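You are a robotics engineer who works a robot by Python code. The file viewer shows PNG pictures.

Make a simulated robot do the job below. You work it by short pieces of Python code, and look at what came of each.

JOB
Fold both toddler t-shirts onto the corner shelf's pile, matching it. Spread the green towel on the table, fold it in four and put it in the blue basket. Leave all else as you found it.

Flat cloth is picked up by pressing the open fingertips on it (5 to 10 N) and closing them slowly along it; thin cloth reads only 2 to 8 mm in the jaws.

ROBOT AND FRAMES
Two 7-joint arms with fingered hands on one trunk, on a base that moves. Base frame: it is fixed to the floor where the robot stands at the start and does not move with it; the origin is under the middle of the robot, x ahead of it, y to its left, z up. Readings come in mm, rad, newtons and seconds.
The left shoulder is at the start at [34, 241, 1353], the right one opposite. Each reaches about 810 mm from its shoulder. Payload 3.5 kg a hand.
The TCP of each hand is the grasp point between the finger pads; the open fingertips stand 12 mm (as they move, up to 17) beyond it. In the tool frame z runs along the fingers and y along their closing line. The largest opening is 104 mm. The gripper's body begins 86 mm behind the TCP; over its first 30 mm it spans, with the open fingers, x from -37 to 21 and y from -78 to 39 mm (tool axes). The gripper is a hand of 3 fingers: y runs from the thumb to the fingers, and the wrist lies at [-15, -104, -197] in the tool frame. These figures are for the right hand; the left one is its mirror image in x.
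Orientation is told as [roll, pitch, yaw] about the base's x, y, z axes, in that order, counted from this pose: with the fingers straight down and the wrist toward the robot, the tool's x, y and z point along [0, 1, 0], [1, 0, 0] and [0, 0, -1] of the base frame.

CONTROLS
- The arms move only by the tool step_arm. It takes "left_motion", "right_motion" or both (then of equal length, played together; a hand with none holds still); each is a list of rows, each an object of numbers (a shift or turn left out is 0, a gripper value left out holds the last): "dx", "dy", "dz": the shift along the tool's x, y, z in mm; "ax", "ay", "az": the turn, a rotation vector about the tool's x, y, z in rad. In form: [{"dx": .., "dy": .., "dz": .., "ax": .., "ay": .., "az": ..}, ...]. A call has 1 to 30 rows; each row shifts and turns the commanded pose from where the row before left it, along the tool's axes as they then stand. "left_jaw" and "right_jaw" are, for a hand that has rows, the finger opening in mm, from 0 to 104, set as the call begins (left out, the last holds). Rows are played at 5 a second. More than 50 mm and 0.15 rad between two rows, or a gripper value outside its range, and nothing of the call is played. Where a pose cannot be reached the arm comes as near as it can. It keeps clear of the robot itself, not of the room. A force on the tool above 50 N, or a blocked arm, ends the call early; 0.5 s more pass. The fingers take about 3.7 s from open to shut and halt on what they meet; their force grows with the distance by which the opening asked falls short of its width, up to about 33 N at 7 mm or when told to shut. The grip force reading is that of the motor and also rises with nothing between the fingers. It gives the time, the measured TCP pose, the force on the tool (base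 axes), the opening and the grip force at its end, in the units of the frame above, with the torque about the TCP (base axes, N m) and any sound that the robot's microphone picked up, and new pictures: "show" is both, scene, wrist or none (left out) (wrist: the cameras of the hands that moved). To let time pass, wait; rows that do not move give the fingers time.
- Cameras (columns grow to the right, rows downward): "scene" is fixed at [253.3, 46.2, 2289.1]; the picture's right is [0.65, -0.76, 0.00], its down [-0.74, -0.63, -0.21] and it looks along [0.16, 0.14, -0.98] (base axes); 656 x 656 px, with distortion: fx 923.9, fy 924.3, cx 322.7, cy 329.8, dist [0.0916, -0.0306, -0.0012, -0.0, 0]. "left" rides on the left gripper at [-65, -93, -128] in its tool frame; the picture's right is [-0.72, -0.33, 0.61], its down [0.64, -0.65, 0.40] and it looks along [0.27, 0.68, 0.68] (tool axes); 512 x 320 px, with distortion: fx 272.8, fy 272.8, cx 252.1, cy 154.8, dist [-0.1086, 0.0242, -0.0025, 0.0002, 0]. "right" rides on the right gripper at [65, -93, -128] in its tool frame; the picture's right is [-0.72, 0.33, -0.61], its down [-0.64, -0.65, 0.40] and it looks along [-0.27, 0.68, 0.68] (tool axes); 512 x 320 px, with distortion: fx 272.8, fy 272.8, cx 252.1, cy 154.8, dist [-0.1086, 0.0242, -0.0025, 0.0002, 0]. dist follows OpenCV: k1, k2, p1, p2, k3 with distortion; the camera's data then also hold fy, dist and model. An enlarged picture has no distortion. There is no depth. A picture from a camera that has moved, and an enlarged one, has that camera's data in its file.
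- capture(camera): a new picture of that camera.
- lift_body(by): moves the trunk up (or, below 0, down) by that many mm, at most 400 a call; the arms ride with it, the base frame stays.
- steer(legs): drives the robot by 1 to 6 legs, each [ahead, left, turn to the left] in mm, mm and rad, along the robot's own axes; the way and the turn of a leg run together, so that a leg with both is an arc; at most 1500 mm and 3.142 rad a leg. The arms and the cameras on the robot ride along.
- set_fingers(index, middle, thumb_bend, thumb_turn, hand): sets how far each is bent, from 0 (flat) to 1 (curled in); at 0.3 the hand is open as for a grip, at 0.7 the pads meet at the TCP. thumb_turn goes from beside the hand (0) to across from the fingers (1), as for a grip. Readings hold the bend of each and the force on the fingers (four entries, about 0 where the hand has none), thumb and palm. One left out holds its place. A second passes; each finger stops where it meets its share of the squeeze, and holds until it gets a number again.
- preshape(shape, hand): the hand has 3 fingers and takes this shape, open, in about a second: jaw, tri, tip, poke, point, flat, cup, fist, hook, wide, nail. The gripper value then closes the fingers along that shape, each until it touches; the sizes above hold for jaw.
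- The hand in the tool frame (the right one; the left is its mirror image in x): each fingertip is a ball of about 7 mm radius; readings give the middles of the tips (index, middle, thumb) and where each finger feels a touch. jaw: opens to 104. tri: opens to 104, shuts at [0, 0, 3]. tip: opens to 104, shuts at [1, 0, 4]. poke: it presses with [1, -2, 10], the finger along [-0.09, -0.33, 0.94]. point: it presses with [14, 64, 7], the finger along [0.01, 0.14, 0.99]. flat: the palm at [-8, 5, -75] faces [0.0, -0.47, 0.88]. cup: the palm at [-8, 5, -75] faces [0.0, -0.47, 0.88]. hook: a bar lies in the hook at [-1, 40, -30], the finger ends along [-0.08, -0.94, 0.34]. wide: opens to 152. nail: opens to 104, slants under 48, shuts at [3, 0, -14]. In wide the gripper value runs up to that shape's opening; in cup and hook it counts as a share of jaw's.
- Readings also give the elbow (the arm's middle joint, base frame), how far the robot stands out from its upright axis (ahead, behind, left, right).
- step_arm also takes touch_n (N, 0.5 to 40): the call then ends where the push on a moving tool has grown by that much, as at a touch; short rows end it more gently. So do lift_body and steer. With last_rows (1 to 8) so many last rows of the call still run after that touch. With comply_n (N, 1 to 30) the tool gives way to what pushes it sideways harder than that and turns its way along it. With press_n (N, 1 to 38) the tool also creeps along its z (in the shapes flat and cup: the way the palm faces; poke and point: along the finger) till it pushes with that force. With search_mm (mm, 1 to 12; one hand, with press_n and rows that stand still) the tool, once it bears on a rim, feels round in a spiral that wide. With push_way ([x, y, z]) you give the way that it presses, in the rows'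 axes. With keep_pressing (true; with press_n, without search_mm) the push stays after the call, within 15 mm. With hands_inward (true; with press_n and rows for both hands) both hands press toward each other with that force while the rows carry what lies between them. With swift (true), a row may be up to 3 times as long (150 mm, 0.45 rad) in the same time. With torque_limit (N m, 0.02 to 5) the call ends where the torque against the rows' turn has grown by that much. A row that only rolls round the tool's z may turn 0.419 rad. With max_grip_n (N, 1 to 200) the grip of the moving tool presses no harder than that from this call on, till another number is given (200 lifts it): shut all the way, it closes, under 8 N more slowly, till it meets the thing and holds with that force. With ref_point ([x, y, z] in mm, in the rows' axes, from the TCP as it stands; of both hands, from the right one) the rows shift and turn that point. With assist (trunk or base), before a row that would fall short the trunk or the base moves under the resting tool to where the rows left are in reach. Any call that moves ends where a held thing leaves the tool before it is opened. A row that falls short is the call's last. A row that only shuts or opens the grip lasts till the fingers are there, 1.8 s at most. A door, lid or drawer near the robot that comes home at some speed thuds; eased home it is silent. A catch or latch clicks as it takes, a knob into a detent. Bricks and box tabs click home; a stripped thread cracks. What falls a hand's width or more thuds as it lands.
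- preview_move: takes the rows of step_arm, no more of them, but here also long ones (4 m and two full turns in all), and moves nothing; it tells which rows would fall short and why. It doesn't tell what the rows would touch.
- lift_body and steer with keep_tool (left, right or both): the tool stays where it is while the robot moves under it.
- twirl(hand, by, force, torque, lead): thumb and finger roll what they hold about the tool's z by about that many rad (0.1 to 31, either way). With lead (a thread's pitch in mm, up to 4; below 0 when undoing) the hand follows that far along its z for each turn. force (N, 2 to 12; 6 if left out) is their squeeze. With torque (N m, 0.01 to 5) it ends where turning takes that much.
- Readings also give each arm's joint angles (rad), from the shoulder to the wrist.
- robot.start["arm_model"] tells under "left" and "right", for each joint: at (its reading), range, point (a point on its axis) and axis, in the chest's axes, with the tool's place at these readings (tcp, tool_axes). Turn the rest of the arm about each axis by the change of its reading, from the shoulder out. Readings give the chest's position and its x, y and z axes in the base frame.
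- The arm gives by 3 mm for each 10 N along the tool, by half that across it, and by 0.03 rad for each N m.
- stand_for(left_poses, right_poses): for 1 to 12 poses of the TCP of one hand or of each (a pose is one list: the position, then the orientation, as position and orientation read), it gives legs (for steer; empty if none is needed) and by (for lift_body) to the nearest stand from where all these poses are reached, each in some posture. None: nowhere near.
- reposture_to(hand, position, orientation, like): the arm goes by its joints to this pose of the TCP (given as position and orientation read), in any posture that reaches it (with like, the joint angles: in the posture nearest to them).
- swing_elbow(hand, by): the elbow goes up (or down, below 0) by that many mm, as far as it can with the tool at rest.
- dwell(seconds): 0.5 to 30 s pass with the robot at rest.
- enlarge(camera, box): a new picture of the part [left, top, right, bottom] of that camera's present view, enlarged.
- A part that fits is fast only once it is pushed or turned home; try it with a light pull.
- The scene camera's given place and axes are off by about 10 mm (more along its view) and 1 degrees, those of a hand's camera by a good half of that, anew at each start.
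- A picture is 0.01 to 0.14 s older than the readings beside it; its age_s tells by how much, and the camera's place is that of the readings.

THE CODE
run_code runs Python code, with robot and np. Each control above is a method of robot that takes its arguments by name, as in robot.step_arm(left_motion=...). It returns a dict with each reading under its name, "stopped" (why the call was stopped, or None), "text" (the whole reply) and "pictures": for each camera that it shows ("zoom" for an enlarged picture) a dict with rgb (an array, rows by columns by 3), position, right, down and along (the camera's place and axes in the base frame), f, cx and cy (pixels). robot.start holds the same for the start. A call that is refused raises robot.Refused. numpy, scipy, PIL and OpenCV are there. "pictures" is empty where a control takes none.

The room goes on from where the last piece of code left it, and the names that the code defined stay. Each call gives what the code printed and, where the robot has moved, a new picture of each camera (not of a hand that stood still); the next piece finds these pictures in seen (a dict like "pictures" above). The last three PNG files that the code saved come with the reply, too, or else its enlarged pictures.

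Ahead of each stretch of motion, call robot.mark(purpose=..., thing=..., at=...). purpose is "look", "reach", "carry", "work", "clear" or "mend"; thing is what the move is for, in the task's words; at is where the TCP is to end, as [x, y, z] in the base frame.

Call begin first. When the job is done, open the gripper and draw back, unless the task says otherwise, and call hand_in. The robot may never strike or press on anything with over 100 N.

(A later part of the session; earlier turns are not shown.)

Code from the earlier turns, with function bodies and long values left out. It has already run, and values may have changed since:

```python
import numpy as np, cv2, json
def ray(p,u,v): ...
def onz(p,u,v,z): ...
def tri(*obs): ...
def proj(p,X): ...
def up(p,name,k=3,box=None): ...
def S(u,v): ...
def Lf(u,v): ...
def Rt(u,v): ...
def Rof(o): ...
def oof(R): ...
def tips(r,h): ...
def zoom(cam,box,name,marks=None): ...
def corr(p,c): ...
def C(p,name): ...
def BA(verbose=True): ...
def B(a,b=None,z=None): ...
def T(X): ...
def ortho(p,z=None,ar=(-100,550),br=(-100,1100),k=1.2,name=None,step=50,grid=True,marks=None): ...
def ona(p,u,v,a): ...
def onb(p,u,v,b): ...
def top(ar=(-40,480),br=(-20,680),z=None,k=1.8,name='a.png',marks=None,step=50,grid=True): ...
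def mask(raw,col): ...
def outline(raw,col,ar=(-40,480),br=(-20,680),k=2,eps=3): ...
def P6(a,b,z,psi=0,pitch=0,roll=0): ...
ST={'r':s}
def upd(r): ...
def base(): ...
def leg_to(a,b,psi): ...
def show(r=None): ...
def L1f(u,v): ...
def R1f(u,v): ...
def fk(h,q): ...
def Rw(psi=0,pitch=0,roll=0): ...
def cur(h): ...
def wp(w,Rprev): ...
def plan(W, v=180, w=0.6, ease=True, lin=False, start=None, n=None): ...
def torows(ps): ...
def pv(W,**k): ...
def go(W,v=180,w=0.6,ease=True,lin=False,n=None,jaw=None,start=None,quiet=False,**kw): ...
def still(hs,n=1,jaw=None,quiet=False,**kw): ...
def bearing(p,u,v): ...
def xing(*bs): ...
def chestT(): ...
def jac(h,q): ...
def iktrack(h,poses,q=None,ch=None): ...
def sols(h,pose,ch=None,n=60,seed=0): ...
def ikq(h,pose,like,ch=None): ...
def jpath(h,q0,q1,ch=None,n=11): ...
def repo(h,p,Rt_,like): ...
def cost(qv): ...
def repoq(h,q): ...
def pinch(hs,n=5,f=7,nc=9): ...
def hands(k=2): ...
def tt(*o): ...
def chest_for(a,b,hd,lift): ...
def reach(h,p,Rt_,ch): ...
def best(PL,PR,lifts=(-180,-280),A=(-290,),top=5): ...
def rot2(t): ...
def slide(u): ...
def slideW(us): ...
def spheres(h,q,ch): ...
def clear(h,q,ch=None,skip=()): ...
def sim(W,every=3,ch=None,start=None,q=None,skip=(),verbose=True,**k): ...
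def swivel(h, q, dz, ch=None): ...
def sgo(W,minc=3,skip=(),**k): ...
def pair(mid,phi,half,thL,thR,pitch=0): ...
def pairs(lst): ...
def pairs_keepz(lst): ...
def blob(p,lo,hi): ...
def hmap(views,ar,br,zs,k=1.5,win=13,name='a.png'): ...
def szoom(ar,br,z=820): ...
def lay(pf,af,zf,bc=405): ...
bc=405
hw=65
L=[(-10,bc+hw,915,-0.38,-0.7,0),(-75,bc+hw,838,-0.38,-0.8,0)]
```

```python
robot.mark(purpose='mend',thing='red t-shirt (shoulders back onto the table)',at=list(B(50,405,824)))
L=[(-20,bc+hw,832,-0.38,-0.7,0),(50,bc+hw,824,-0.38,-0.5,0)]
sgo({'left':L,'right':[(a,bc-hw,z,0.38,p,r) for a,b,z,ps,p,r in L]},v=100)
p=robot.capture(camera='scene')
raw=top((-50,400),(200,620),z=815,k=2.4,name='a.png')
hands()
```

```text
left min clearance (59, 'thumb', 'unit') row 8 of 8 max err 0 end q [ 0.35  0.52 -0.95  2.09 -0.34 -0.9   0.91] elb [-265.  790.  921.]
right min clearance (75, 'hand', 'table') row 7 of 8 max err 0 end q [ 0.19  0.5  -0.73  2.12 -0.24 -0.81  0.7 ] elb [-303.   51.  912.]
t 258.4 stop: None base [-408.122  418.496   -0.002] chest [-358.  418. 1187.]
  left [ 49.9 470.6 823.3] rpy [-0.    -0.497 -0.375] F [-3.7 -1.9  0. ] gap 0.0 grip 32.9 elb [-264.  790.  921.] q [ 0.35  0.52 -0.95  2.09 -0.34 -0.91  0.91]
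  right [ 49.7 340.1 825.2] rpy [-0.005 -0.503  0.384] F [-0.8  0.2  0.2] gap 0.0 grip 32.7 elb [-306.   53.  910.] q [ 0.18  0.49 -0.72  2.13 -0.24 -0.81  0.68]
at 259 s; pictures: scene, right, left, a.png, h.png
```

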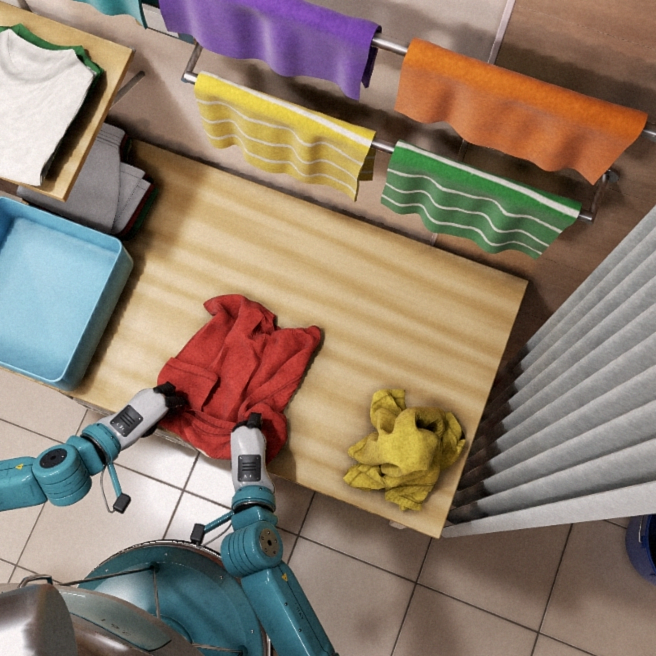

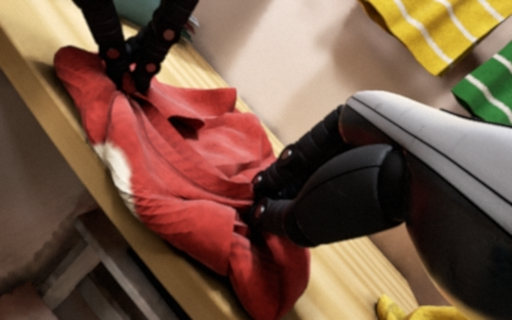

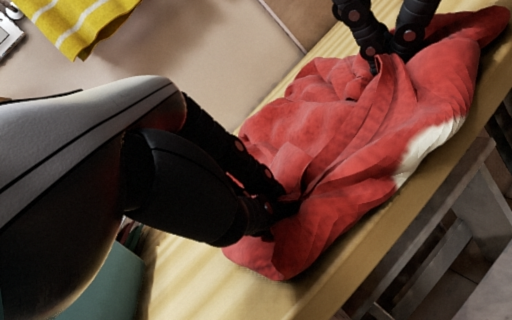

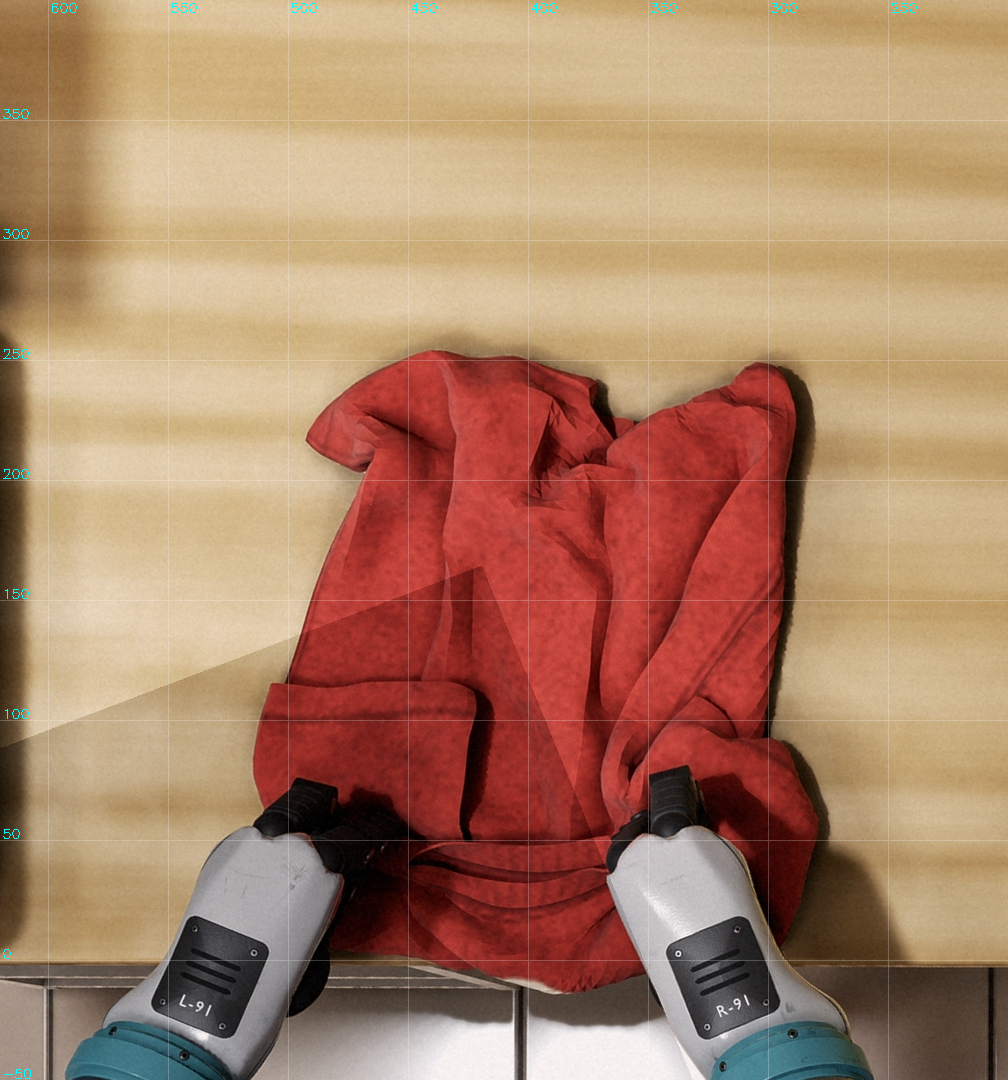

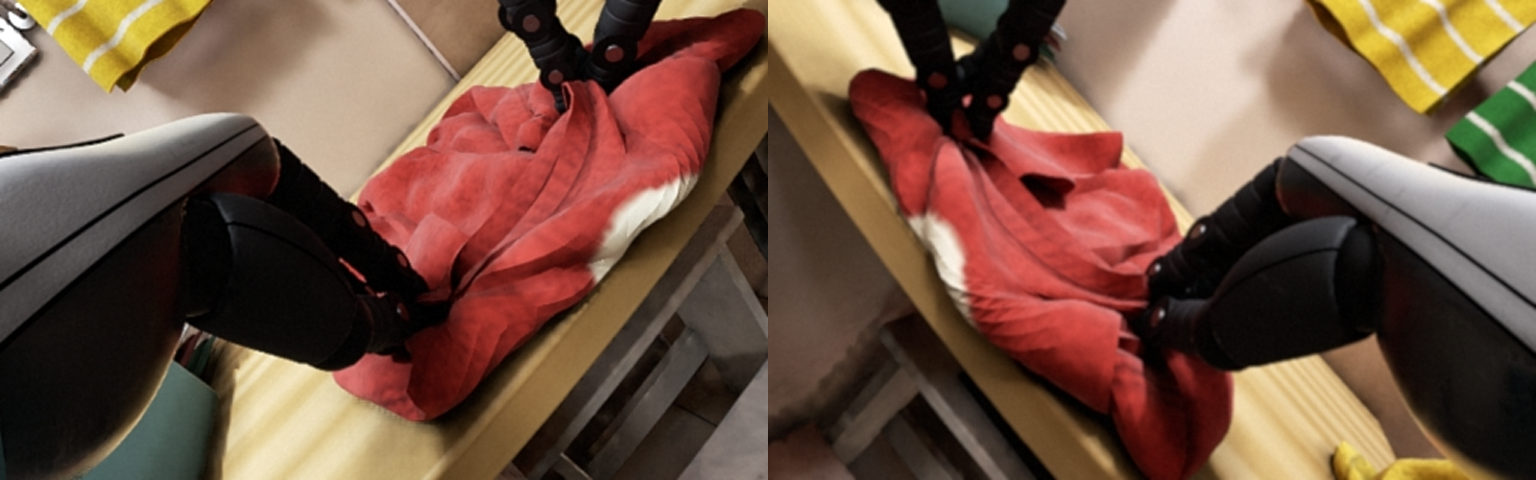

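```python
robot.mark(purpose='mend',thing='red t-shirt (shoulders back onto the table)',at=list(B(60,405,826)))
L=[(130,bc+hw,960,-0.38,-0.55,0),(270,bc+hw,1160,-0.38,-0.65,0),(332,bc+hw,1160,-0.38,-0.65,0),(335,bc+hw,1095,-0.38,-0.65,0),(230,bc+hw,1035,-0.38,-0.6,0),(120,bc+hw,925,-0.38,-0.55,0),(60,bc+hw,828,-0.38,-0.5,0)]
sgo({'left':L,'right':[(a,bc-hw,z,0.38,p,r) for a,b,z,ps,p,r in L]},v=190)
p=robot.capture(camera='scene')
raw=top((-50,450),(200,620),z=815,k=2.2,name='a.png')
hands()
```

```text
left min clearance (20, 'fing', 'towelY') row 14 of 26 max err 0 end q [ 0.34  0.49 -0.89  2.08 -0.29 -0.89  0.83] elb [-266.  781.  916.]
right min clearance (20, 'fing', 'towelY') row 14 of 26 max err 0 end q [ 0.19  0.45 -0.68  2.11 -0.18 -0.81  0.61] elb [-303.   62.  906.]
t 264.7 stop: None base [-408.122  418.496   -0.002] chest [-357.  418. 1187.]
  left [ 60.5 469.6 828.8] rpy [ 0.002 -0.503 -0.382] F [-2.9 -0.8 -0.9] gap 0.0 grip 32.8 elb [-267.  779.  915.] q [ 0.33  0.48 -0.88  2.08 -0.29 -0.88  0.82]
  right [ 60.2 339.9 827.2] rpy [ 0.    -0.494  0.379] F [ 0.7  0.6 -0.1] gap 0.0 grip 33.1 elb [-303.   63.  906.] q [ 0.19  0.45 -0.68  2.11 -0.17 -0.81  0.6 ]
at 265 s; pictures: scene, right, left, a.png, h.png
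```

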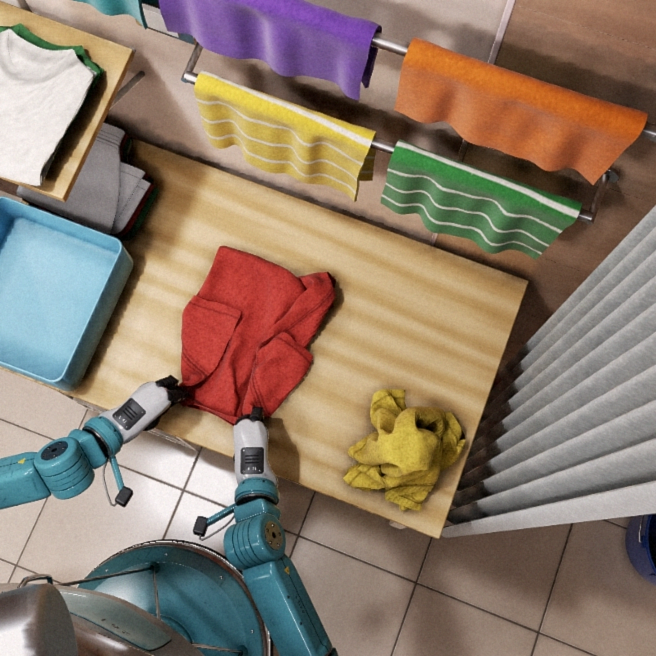

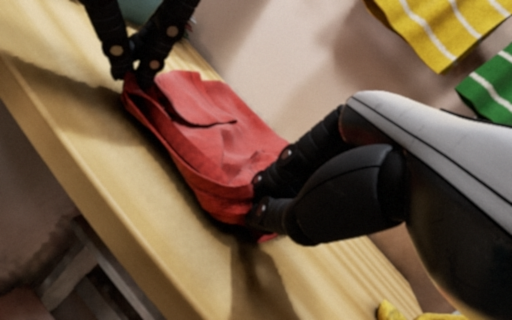

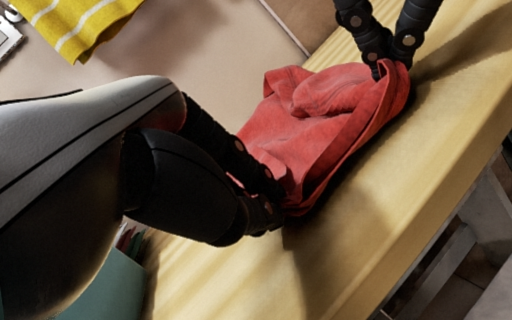

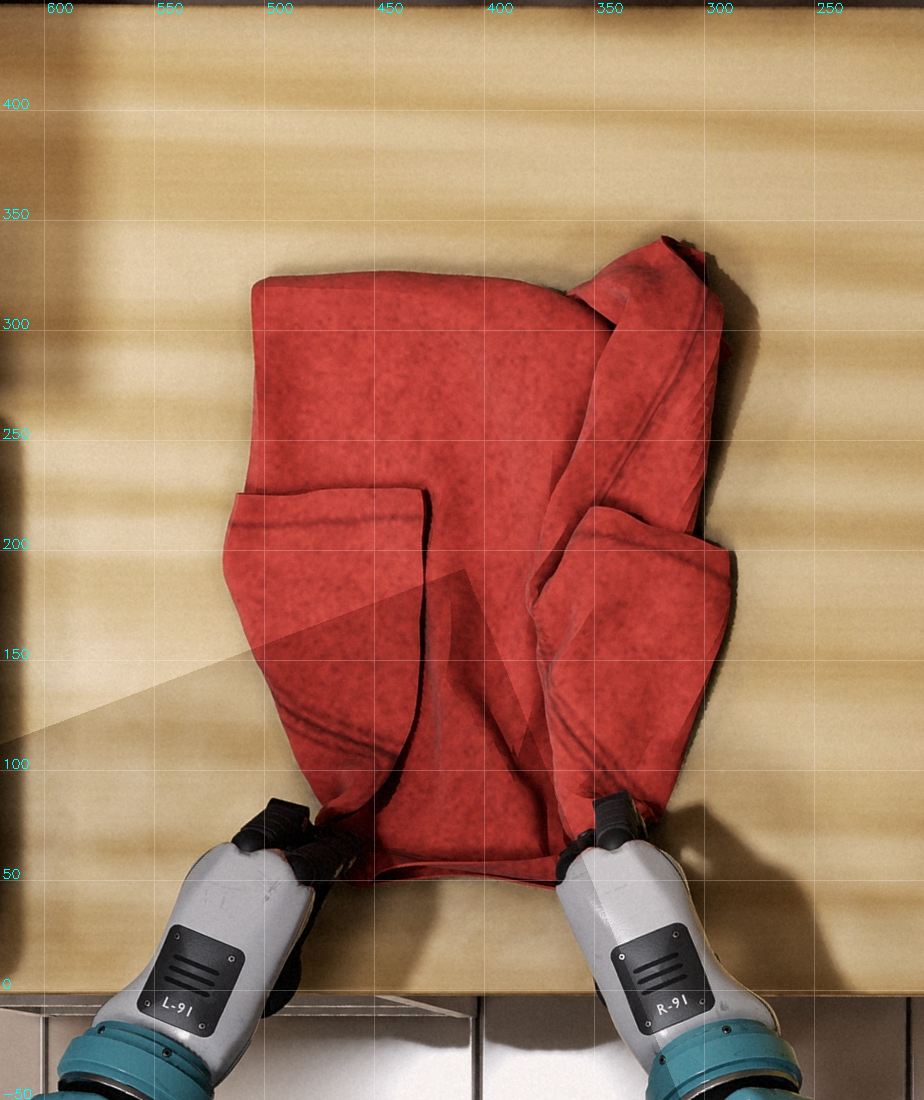

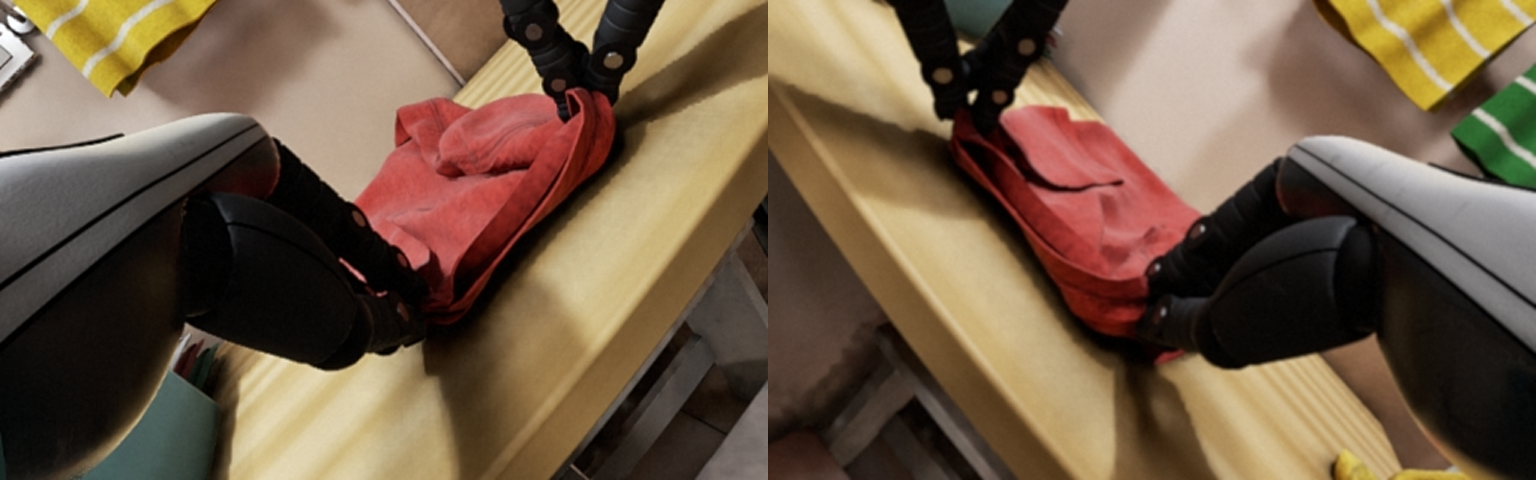

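```python
robot.mark(purpose='reach',thing='red t-shirt (shoulder tips)',at=list(B(110,390,845)))
still(['left','right'],n=3,jaw=32,quiet=True)
W={'left':[(42,474,850,-0.42,-0.45,0),(70,462,875,-0.7,-0.25,0),(112,450,858,-0.9,-0.1,0)],
   'right':[(42,336,850,0.42,-0.45,0),(65,332,875,0.7,-0.25,0),(102,332,858,0.9,-0.1,0)]}
sgo(W,v=110)
p=robot.capture(camera='scene')
raw=top((0,350),(250,560),z=815,k=3,name='a.png')
hands()
```

```text
left min clearance (63, 'thumb', 'unit') row 0 of 8 max err 0 end q [ 0.98  0.48 -1.05  1.72  0.87 -1.02  0.12] elb [-121.  777. 1008.]
right min clearance (79, 'hand', 'table') row 0 of 8 max err 0 end q [ 0.84  0.59 -0.86  1.81  0.92 -1.07 -0.02] elb [-155.   29.  994.]
t 268.5 stop: None base [-408.122  418.496   -0.002] chest [-358.  418. 1187.]
  left [111.4 450.1 858.5] rpy [ 0.    -0.1   -0.902] F [-0.6  1.3  0.2] gap 30.8 grip 0.1 elb [-123.  775. 1003.] q [ 0.96  0.47 -1.02  1.72  0.86 -1.04  0.1 ]
  right [102.1 331.9 858.3] rpy [-0.002 -0.103  0.899] F [ 0.7  0.1 -0.5] gap 31.8 grip 0.1 elb [-157.   31.  991.] q [ 0.82  0.58 -0.84  1.82  0.92 -1.08 -0.03]
at 269 s; pictures: scene, right, left, a.png, h.png
```

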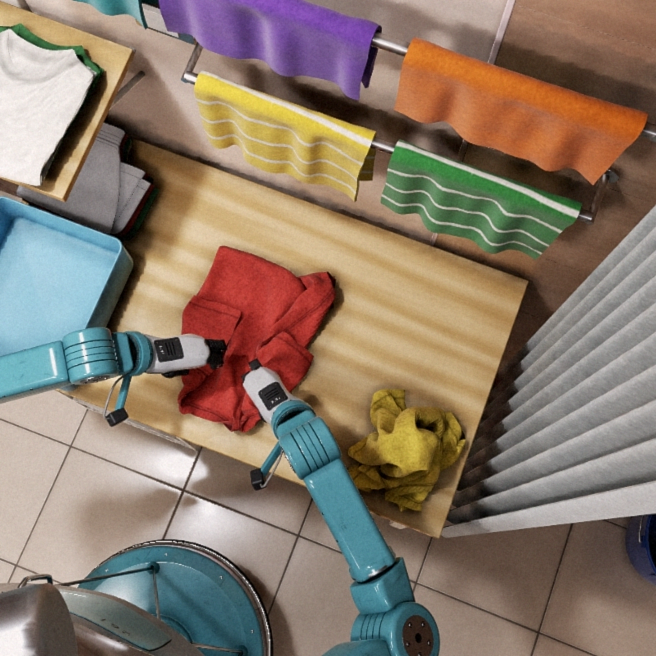

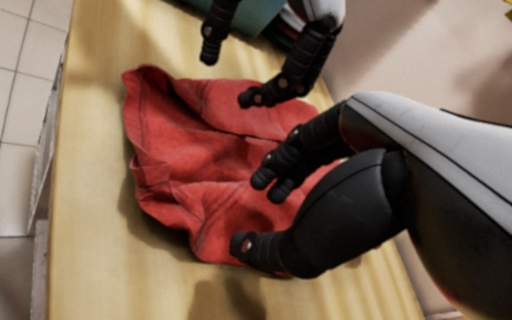

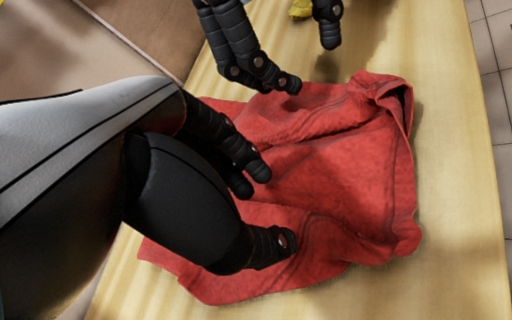

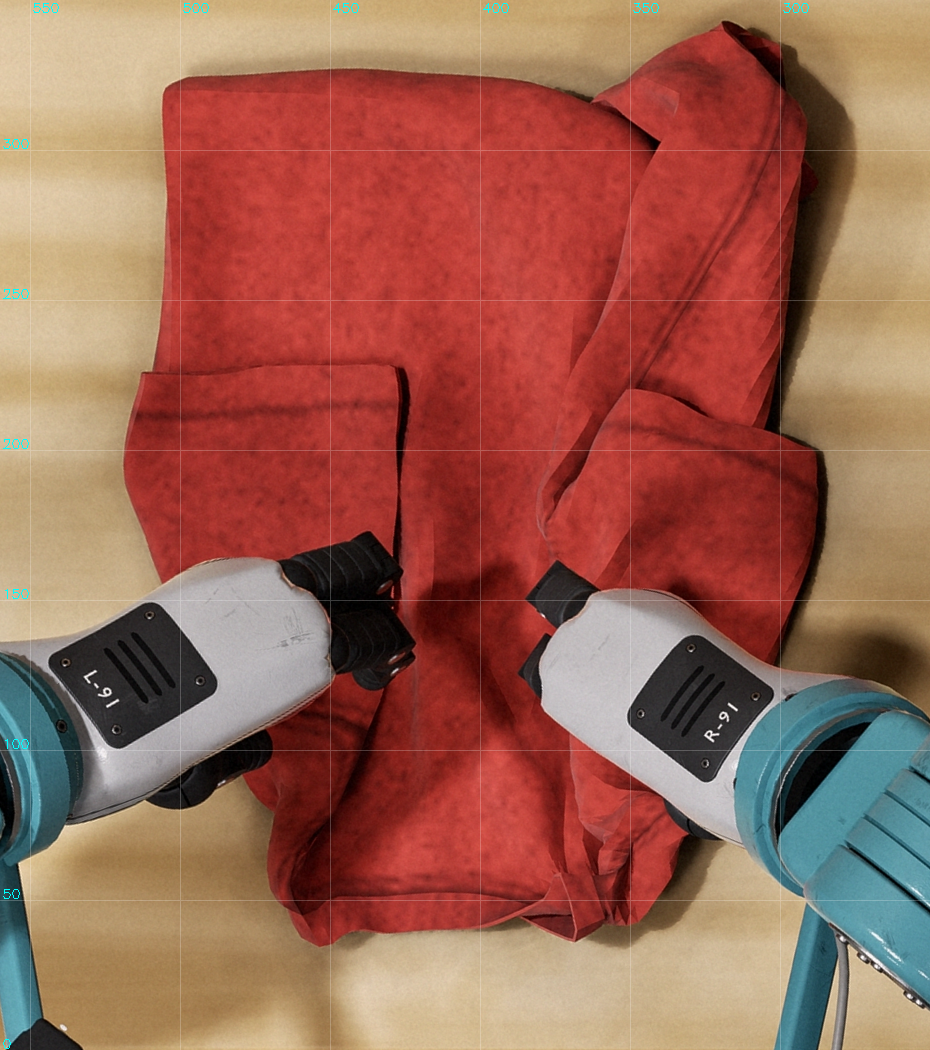

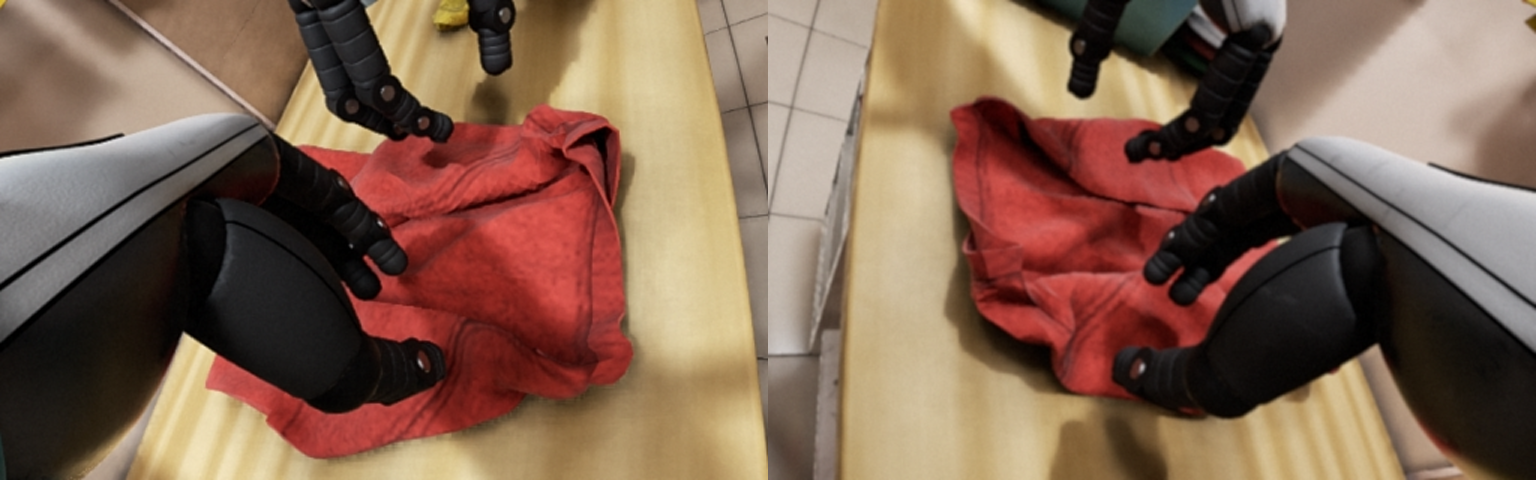

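```python
pl=robot.capture(camera='left')['pictures']['left'];pr=robot.capture(camera='right')['pictures']['right']
ortho(C(pl,'left'),z=812,ar=(20,220),br=(270,540),k=3.5,name='ol.png',step=25)
ortho(C(pr,'right'),z=815,ar=(20,220),br=(270,540),k=3.5,name='or.png',step=25)
print(tips(ST['r'],'left'),tips(ST['r'],'right'))
```

```text
[[349.2   379.97  856.796]
 [358.456 394.942 857.473]
 [313.795 410.448 852.96 ]] [[364.895 307.31  857.003]
 [380.786 300.95  856.159]
 [354.559 260.528 852.199]]
at 269 s; pictures: ol.png, or.png
```

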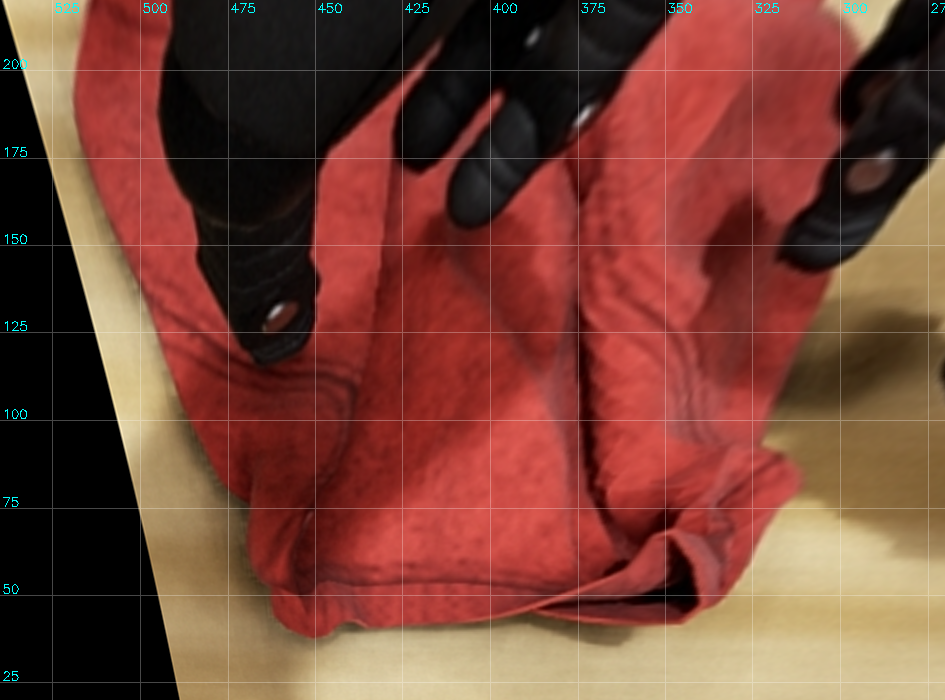

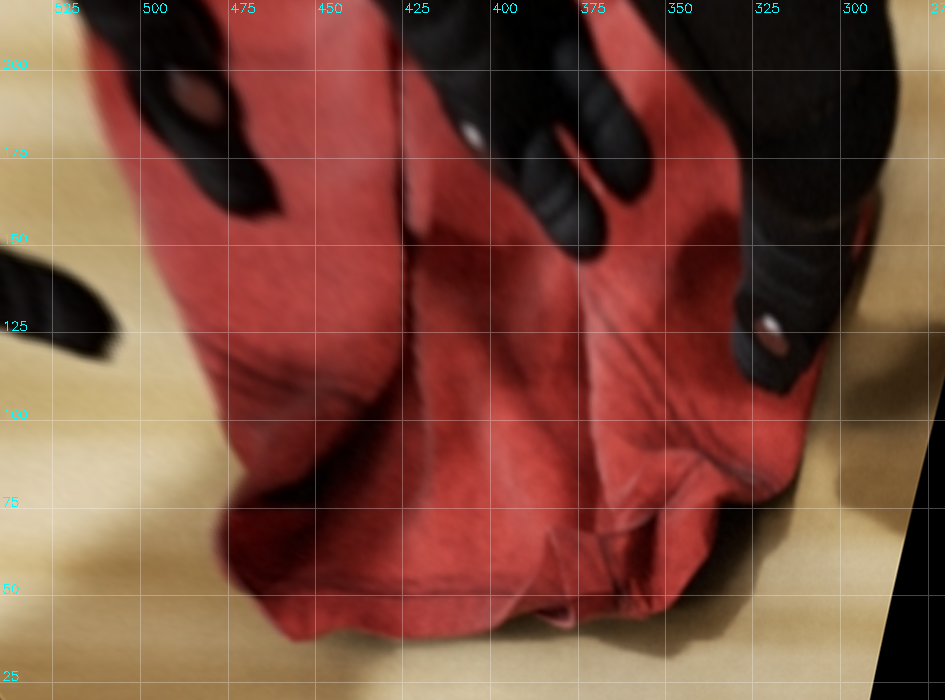

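```python
sgo({'left':[(108,459,826,-0.9,-0.1,0)],'right':[(98,333,830,0.9,-0.1,0)]},v=80,quiet=True)
pinch(['left','right'])
robot.mark(purpose='work',thing='red t-shirt (spread by shoulders)',at=list(B(130,400,900)))
sgo({'left':[(112,475,890,-0.7,-0.15,0)],'right':[(105,318,890,0.7,-0.15,0)]},v=90)
p=robot.capture(camera='scene')
raw=top((0,350),(250,560),z=815,k=3,name='a.png')
hands()
```

```text
left min clearance (55, 'fore', 'basket') row 4 of 4 max err 0 end q [ 0.9   0.49 -1.03  1.69  0.84 -0.96  0.07] elb [-136.  780.  993.]
right min clearance (95, 'hand', 'table') row 4 of 4 max err 0 end q [ 0.78  0.57 -0.87  1.78  0.88 -1.02 -0.06] elb [-166.   33.  981.]
pressed [(813.1, 6.7), (814.0, 7.3)]
t 277.4 stop: None base [-408.122  418.496   -0.002] chest [-358.  418. 1187.]
  left [110.1 456.7 812.8] rpy [ 0.004 -0.108 -0.9  ] F [-0.1  0.3  7.1] gap 3.4 grip 32.6 elb [-138.  775.  987.] q [ 0.88  0.48 -1.04  1.65  0.83 -0.92  0.04]
  right [101.2 334.8 814.2] rpy [-0.005 -0.112  0.896] F [ 2.4 -2.6  6.6] gap 0.0 grip 32.8 elb [-169.   37.  976.] q [ 0.75  0.56 -0.87  1.74  0.86 -0.97 -0.08]
left [[-5.3, 8.7, 3.7], [11.7, 6.0, 2.2], [-1.4, -6.7, 0.9]]
right [[5.9, 7.8, 4.4], [-9.6, 4.5, 4.7], [0.8, -6.3, 3.6]]
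left min clearance (46, 'fore', 'basket') row 0 of 6 max err 0 end q [ 0.91  0.53 -0.93  1.89  0.69 -1.13  0.35] elb [-138.  792. 1000.]
right min clearance (79, 'hand', 'table') row 0 of 6 max err 0 end q [ 0.78  0.6  -0.77  1.96  0.75 -1.15  0.22] elb [-167.   23.  988.]
t 279.1 stop: None base [-408.122  418.496   -0.002] chest [-357.  418. 1187.]
  left [112.1 475.7 886.3] rpy [-0.004 -0.14  -0.694] F [-1.8 -1.   0.2] gap 0.0 grip 33.4 elb [-138.  792.  998.] q [ 0.9   0.53 -0.93  1.89  0.69 -1.13  0.35]
  right [104.  318.5 884.9] rpy [ 0.005 -0.138  0.702] F [ 0.6  0.1 -1.4] gap 0.0 grip 32.7 elb [-167.   24.  987.] q [ 0.78  0.6  -0.77  1.95  0.75 -1.15  0.22]
at 279 s; pictures: scene, right, left, a.png, h.png
```

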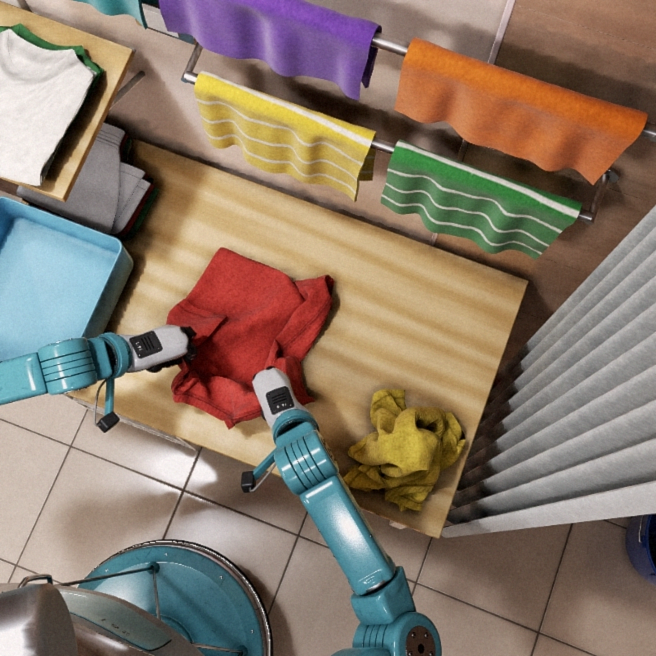

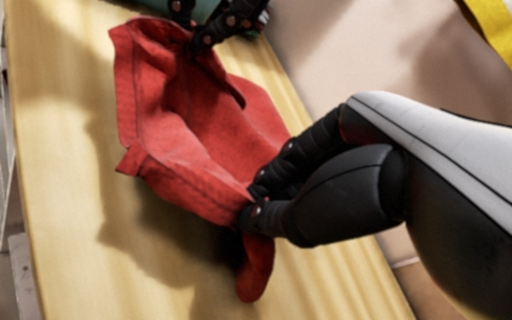

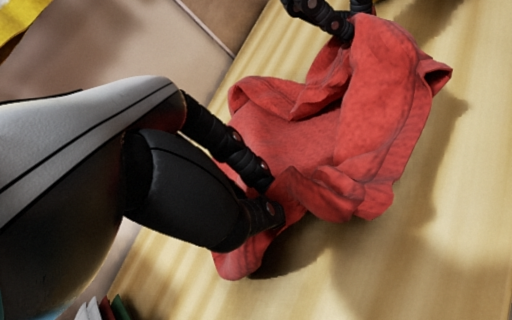

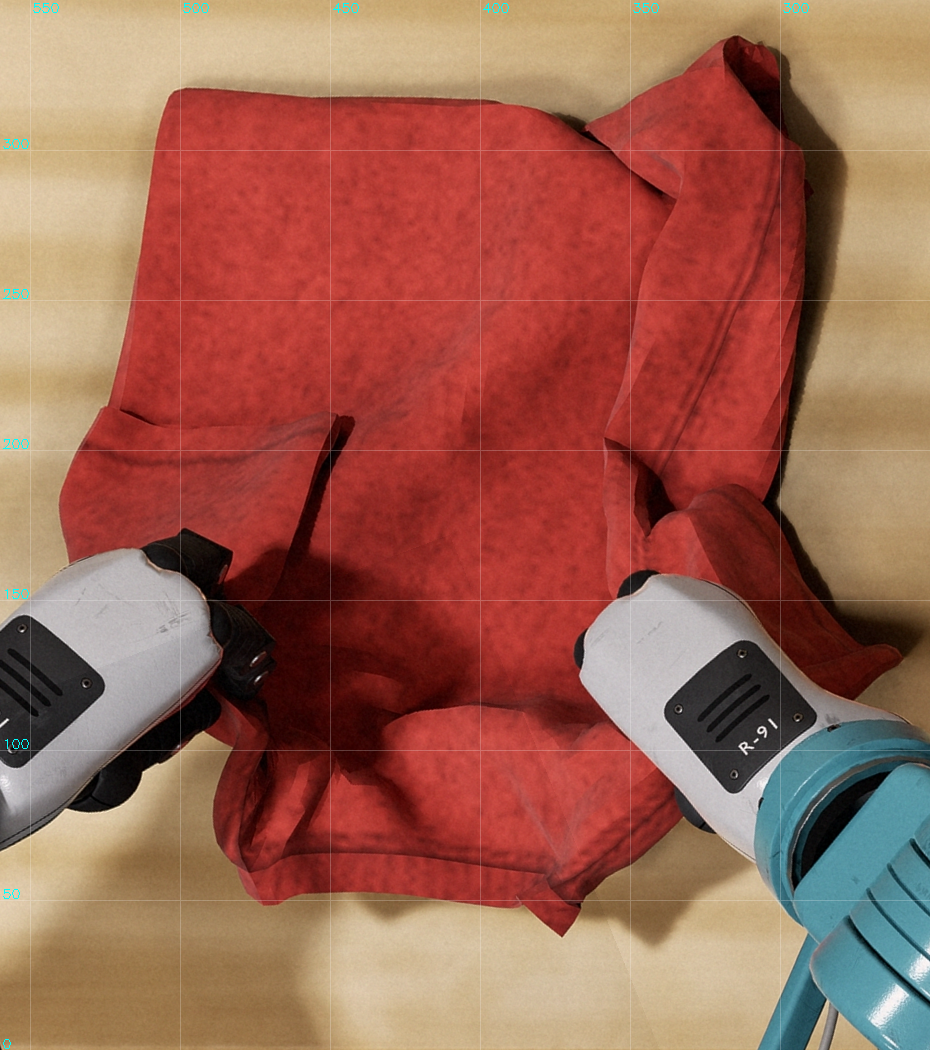

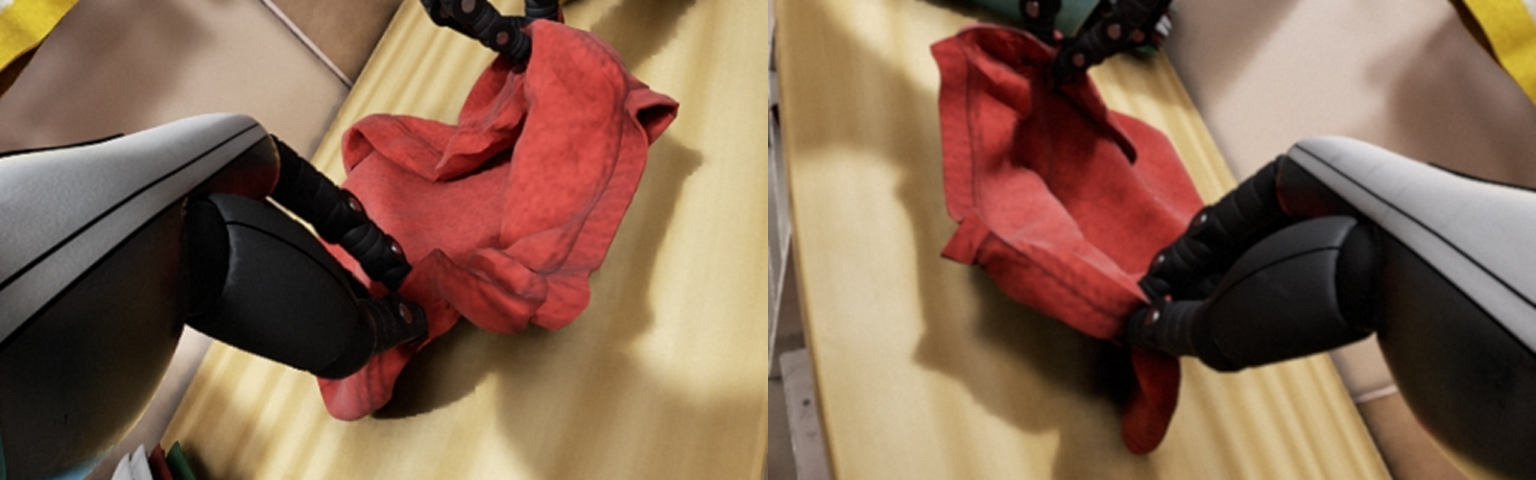

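```python
robot.mark(purpose='work',thing='red t-shirt (spread by shoulders)',at=list(B(280,405,1175)))
sgo({'left':[(150,510,980,-0.4,-0.3,0),(280,532,1175,-0.25,-0.7,0)],'right':[(147,295,980,0.4,-0.3,0),(280,278,1175,0.2,-0.7,0)]},v=170)
p=robot.capture(camera='scene')
zoom('scene',[130,130,410,410],'z.png')
hands()
```

```text
left min clearance (77, 'fore', 'basket') row 0 of 12 max err 0 end q [ 1.3   0.4  -0.68  1.67  0.4  -1.12  0.57] elb [ -68.  760. 1088.]
right min clearance (79, 'fing', 'towelY') row 12 of 12 max err 0 end q [ 1.24  0.39 -0.58  1.7   0.36 -1.17  0.51] elb [ -73.   78. 1074.]
t 282.2 stop: None base [-408.122  418.496   -0.002] chest [-357.  418. 1187.]
  left [ 279.1  528.6 1175.8] rpy [-0.002 -0.7   -0.254] F [-4.2 -8.7 -1.6] gap 0.0 grip 32.6 elb [ -68.  757. 1087.] q [ 1.29  0.39 -0.67  1.67  0.39 -1.13  0.56]
  right [ 279.5  280.9 1176.2] rpy [-0.004 -0.698  0.21 ] F [ 0.3  5.9 -1. ] gap 0.0 grip 33.1 elb [ -72.   82. 1073.] q [ 1.23  0.38 -0.57  1.7   0.35 -1.18  0.49]
at 283 s; pictures: scene, right, left, z.png, h.png
```

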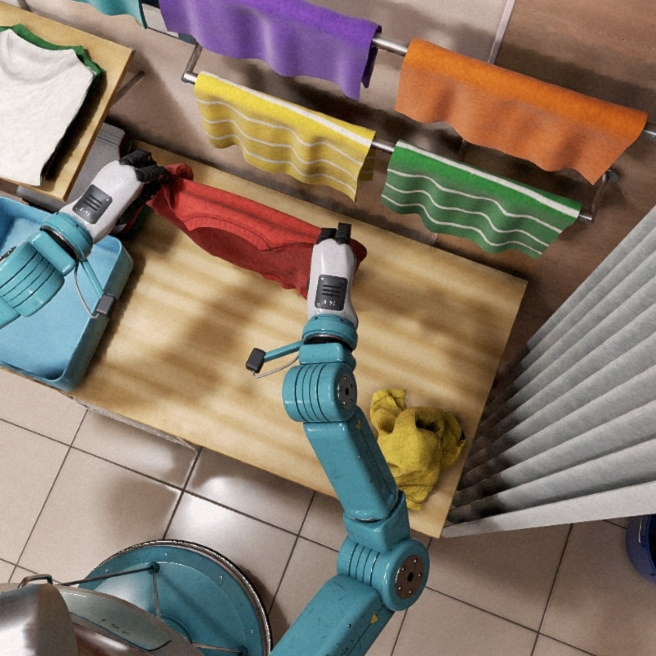

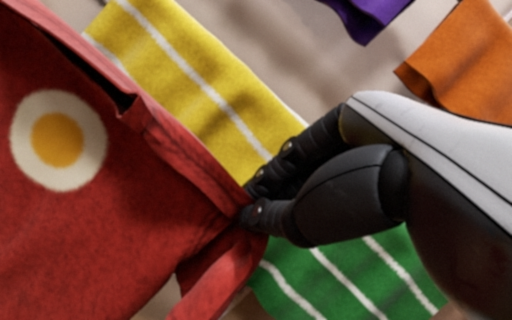

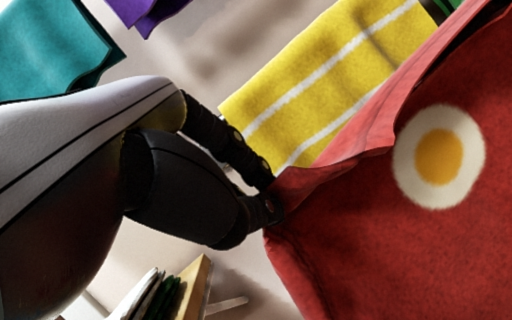

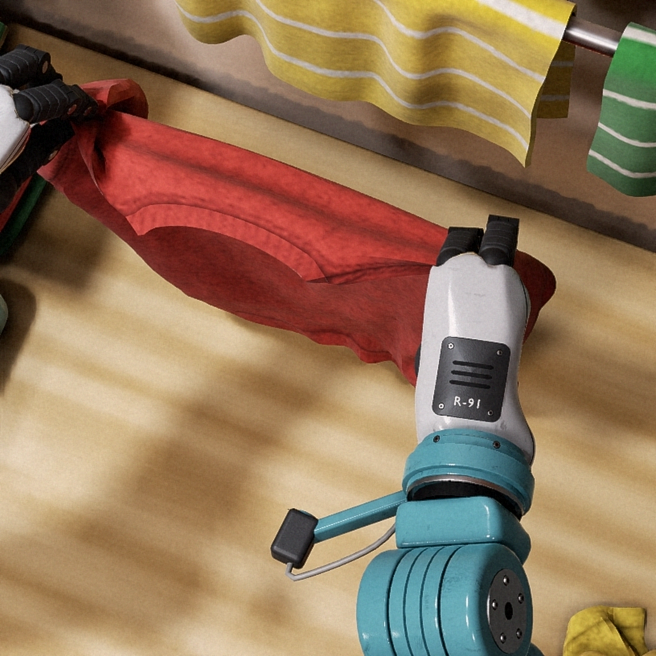

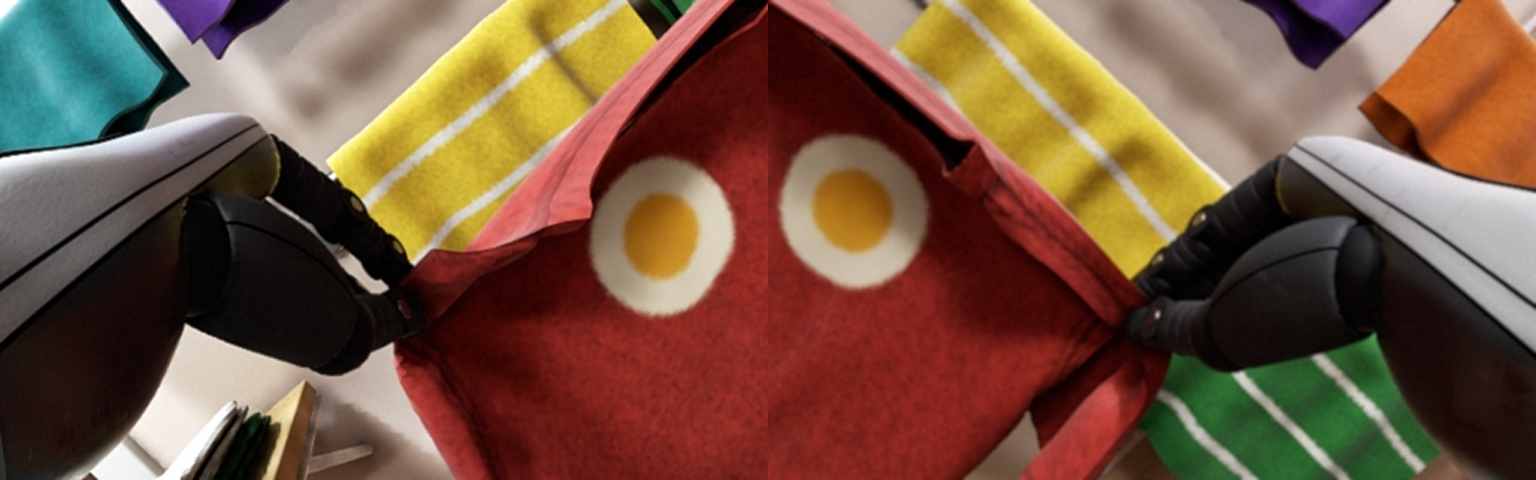

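```python
def caten(L,hs,mu=0.9):
    out=[]
    for h in hs:
        s=-mu*h+np.sqrt(mu*mu*h*h+h*h+2*mu*h*L); c=(s*s-h*h)/(2*h)
        out.append(((L-s)+c*np.arcsinh(s/max(c,1e-6)),h))
    return out
L_=334; a0=360; bc=405; hw=121
pts=[(a0-d,802+h) for d,h in caten(L_,[322,290,240,170,100,45])]
print(np.round(pts))
robot.mark(purpose='work',thing='red t-shirt (lay flat, face down)',at=list(B(30,405,847)))
ps=[-0.9,-0.9,-0.85,-0.8,-0.75,-0.7]
sgo({'left':[(a0,bc+hw,1148,-0.25,-0.9,0)],'right':[(a0,bc-hw,1148,0.2,-0.9,0)]},v=100,minc=-8,quiet=True)
W={'left':[(a0-4,bc+hw,1137,-0.25,-0.9,0)]+[(a,bc+hw,z,-0.25,p,0) for (a,z),p in zip(pts,ps)],'right':[(a0-4,bc-hw,1137,0.2,-0.9,0)]+[(a,bc-hw,z,0.2,p,0) for (a,z),p in zip(pts,ps)]}
sgo(W,v=140,minc=-8)
p=robot.capture(camera='scene')
raw=top((-80,450),(130,680),z=808,k=2,name='a.png')
hands()
```

```text
[[ 327. 1124.]
 [ 265. 1092.]
 [ 192. 1042.]
 [ 117.  972.]
 [  63.  902.]
 [  36.  847.]]
left min clearance (13, 'fing', 'towelY') row 6 of 6 max err 0 end q [ 1.24  0.28 -0.68  1.32  0.19 -0.65  0.57] elb [ -65.  726. 1069.]
right min clearance (12, 'fing', 'towelY') row 6 of 6 max err 0 end q [ 1.19  0.28 -0.57  1.36  0.16 -0.68  0.5 ] elb [ -71.  111. 1057.]
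left min clearance (14, 'fing', 'towelY') row 0 of 18 max err 0 end q [-0.02  0.5  -0.65  2.19 -0.68 -0.68  0.98] elb [-359.  788.  911.]
right min clearance (13, 'fing', 'towelY') row 0 of 18 max err 0 end q [-0.12  0.44 -0.51  2.21 -0.63 -0.61  0.88] elb [-387.   61.  909.]
t 289.1 stop: None base [-408.122  418.496   -0.002] chest [-357.  418. 1187.]
  left [ 37.3 526.1 847.5] rpy [ 0.004 -0.703 -0.248] F [-4.5 -5.4 -1.1] gap 0.0 grip 32.8 elb [-358.  787.  911.] q [-0.02  0.5  -0.66  2.19 -0.69 -0.68  0.99]
  right [ 39.  284.4 845.4] rpy [-0.002 -0.702  0.196] F [0.3 3.6 0.5] gap 0.0 grip 33.0 elb [-387.   65.  907.] q [-0.12  0.43 -0.5   2.2  -0.63 -0.61  0.87]
at 289 s; pictures: scene, right, left, a.png, h.png
```

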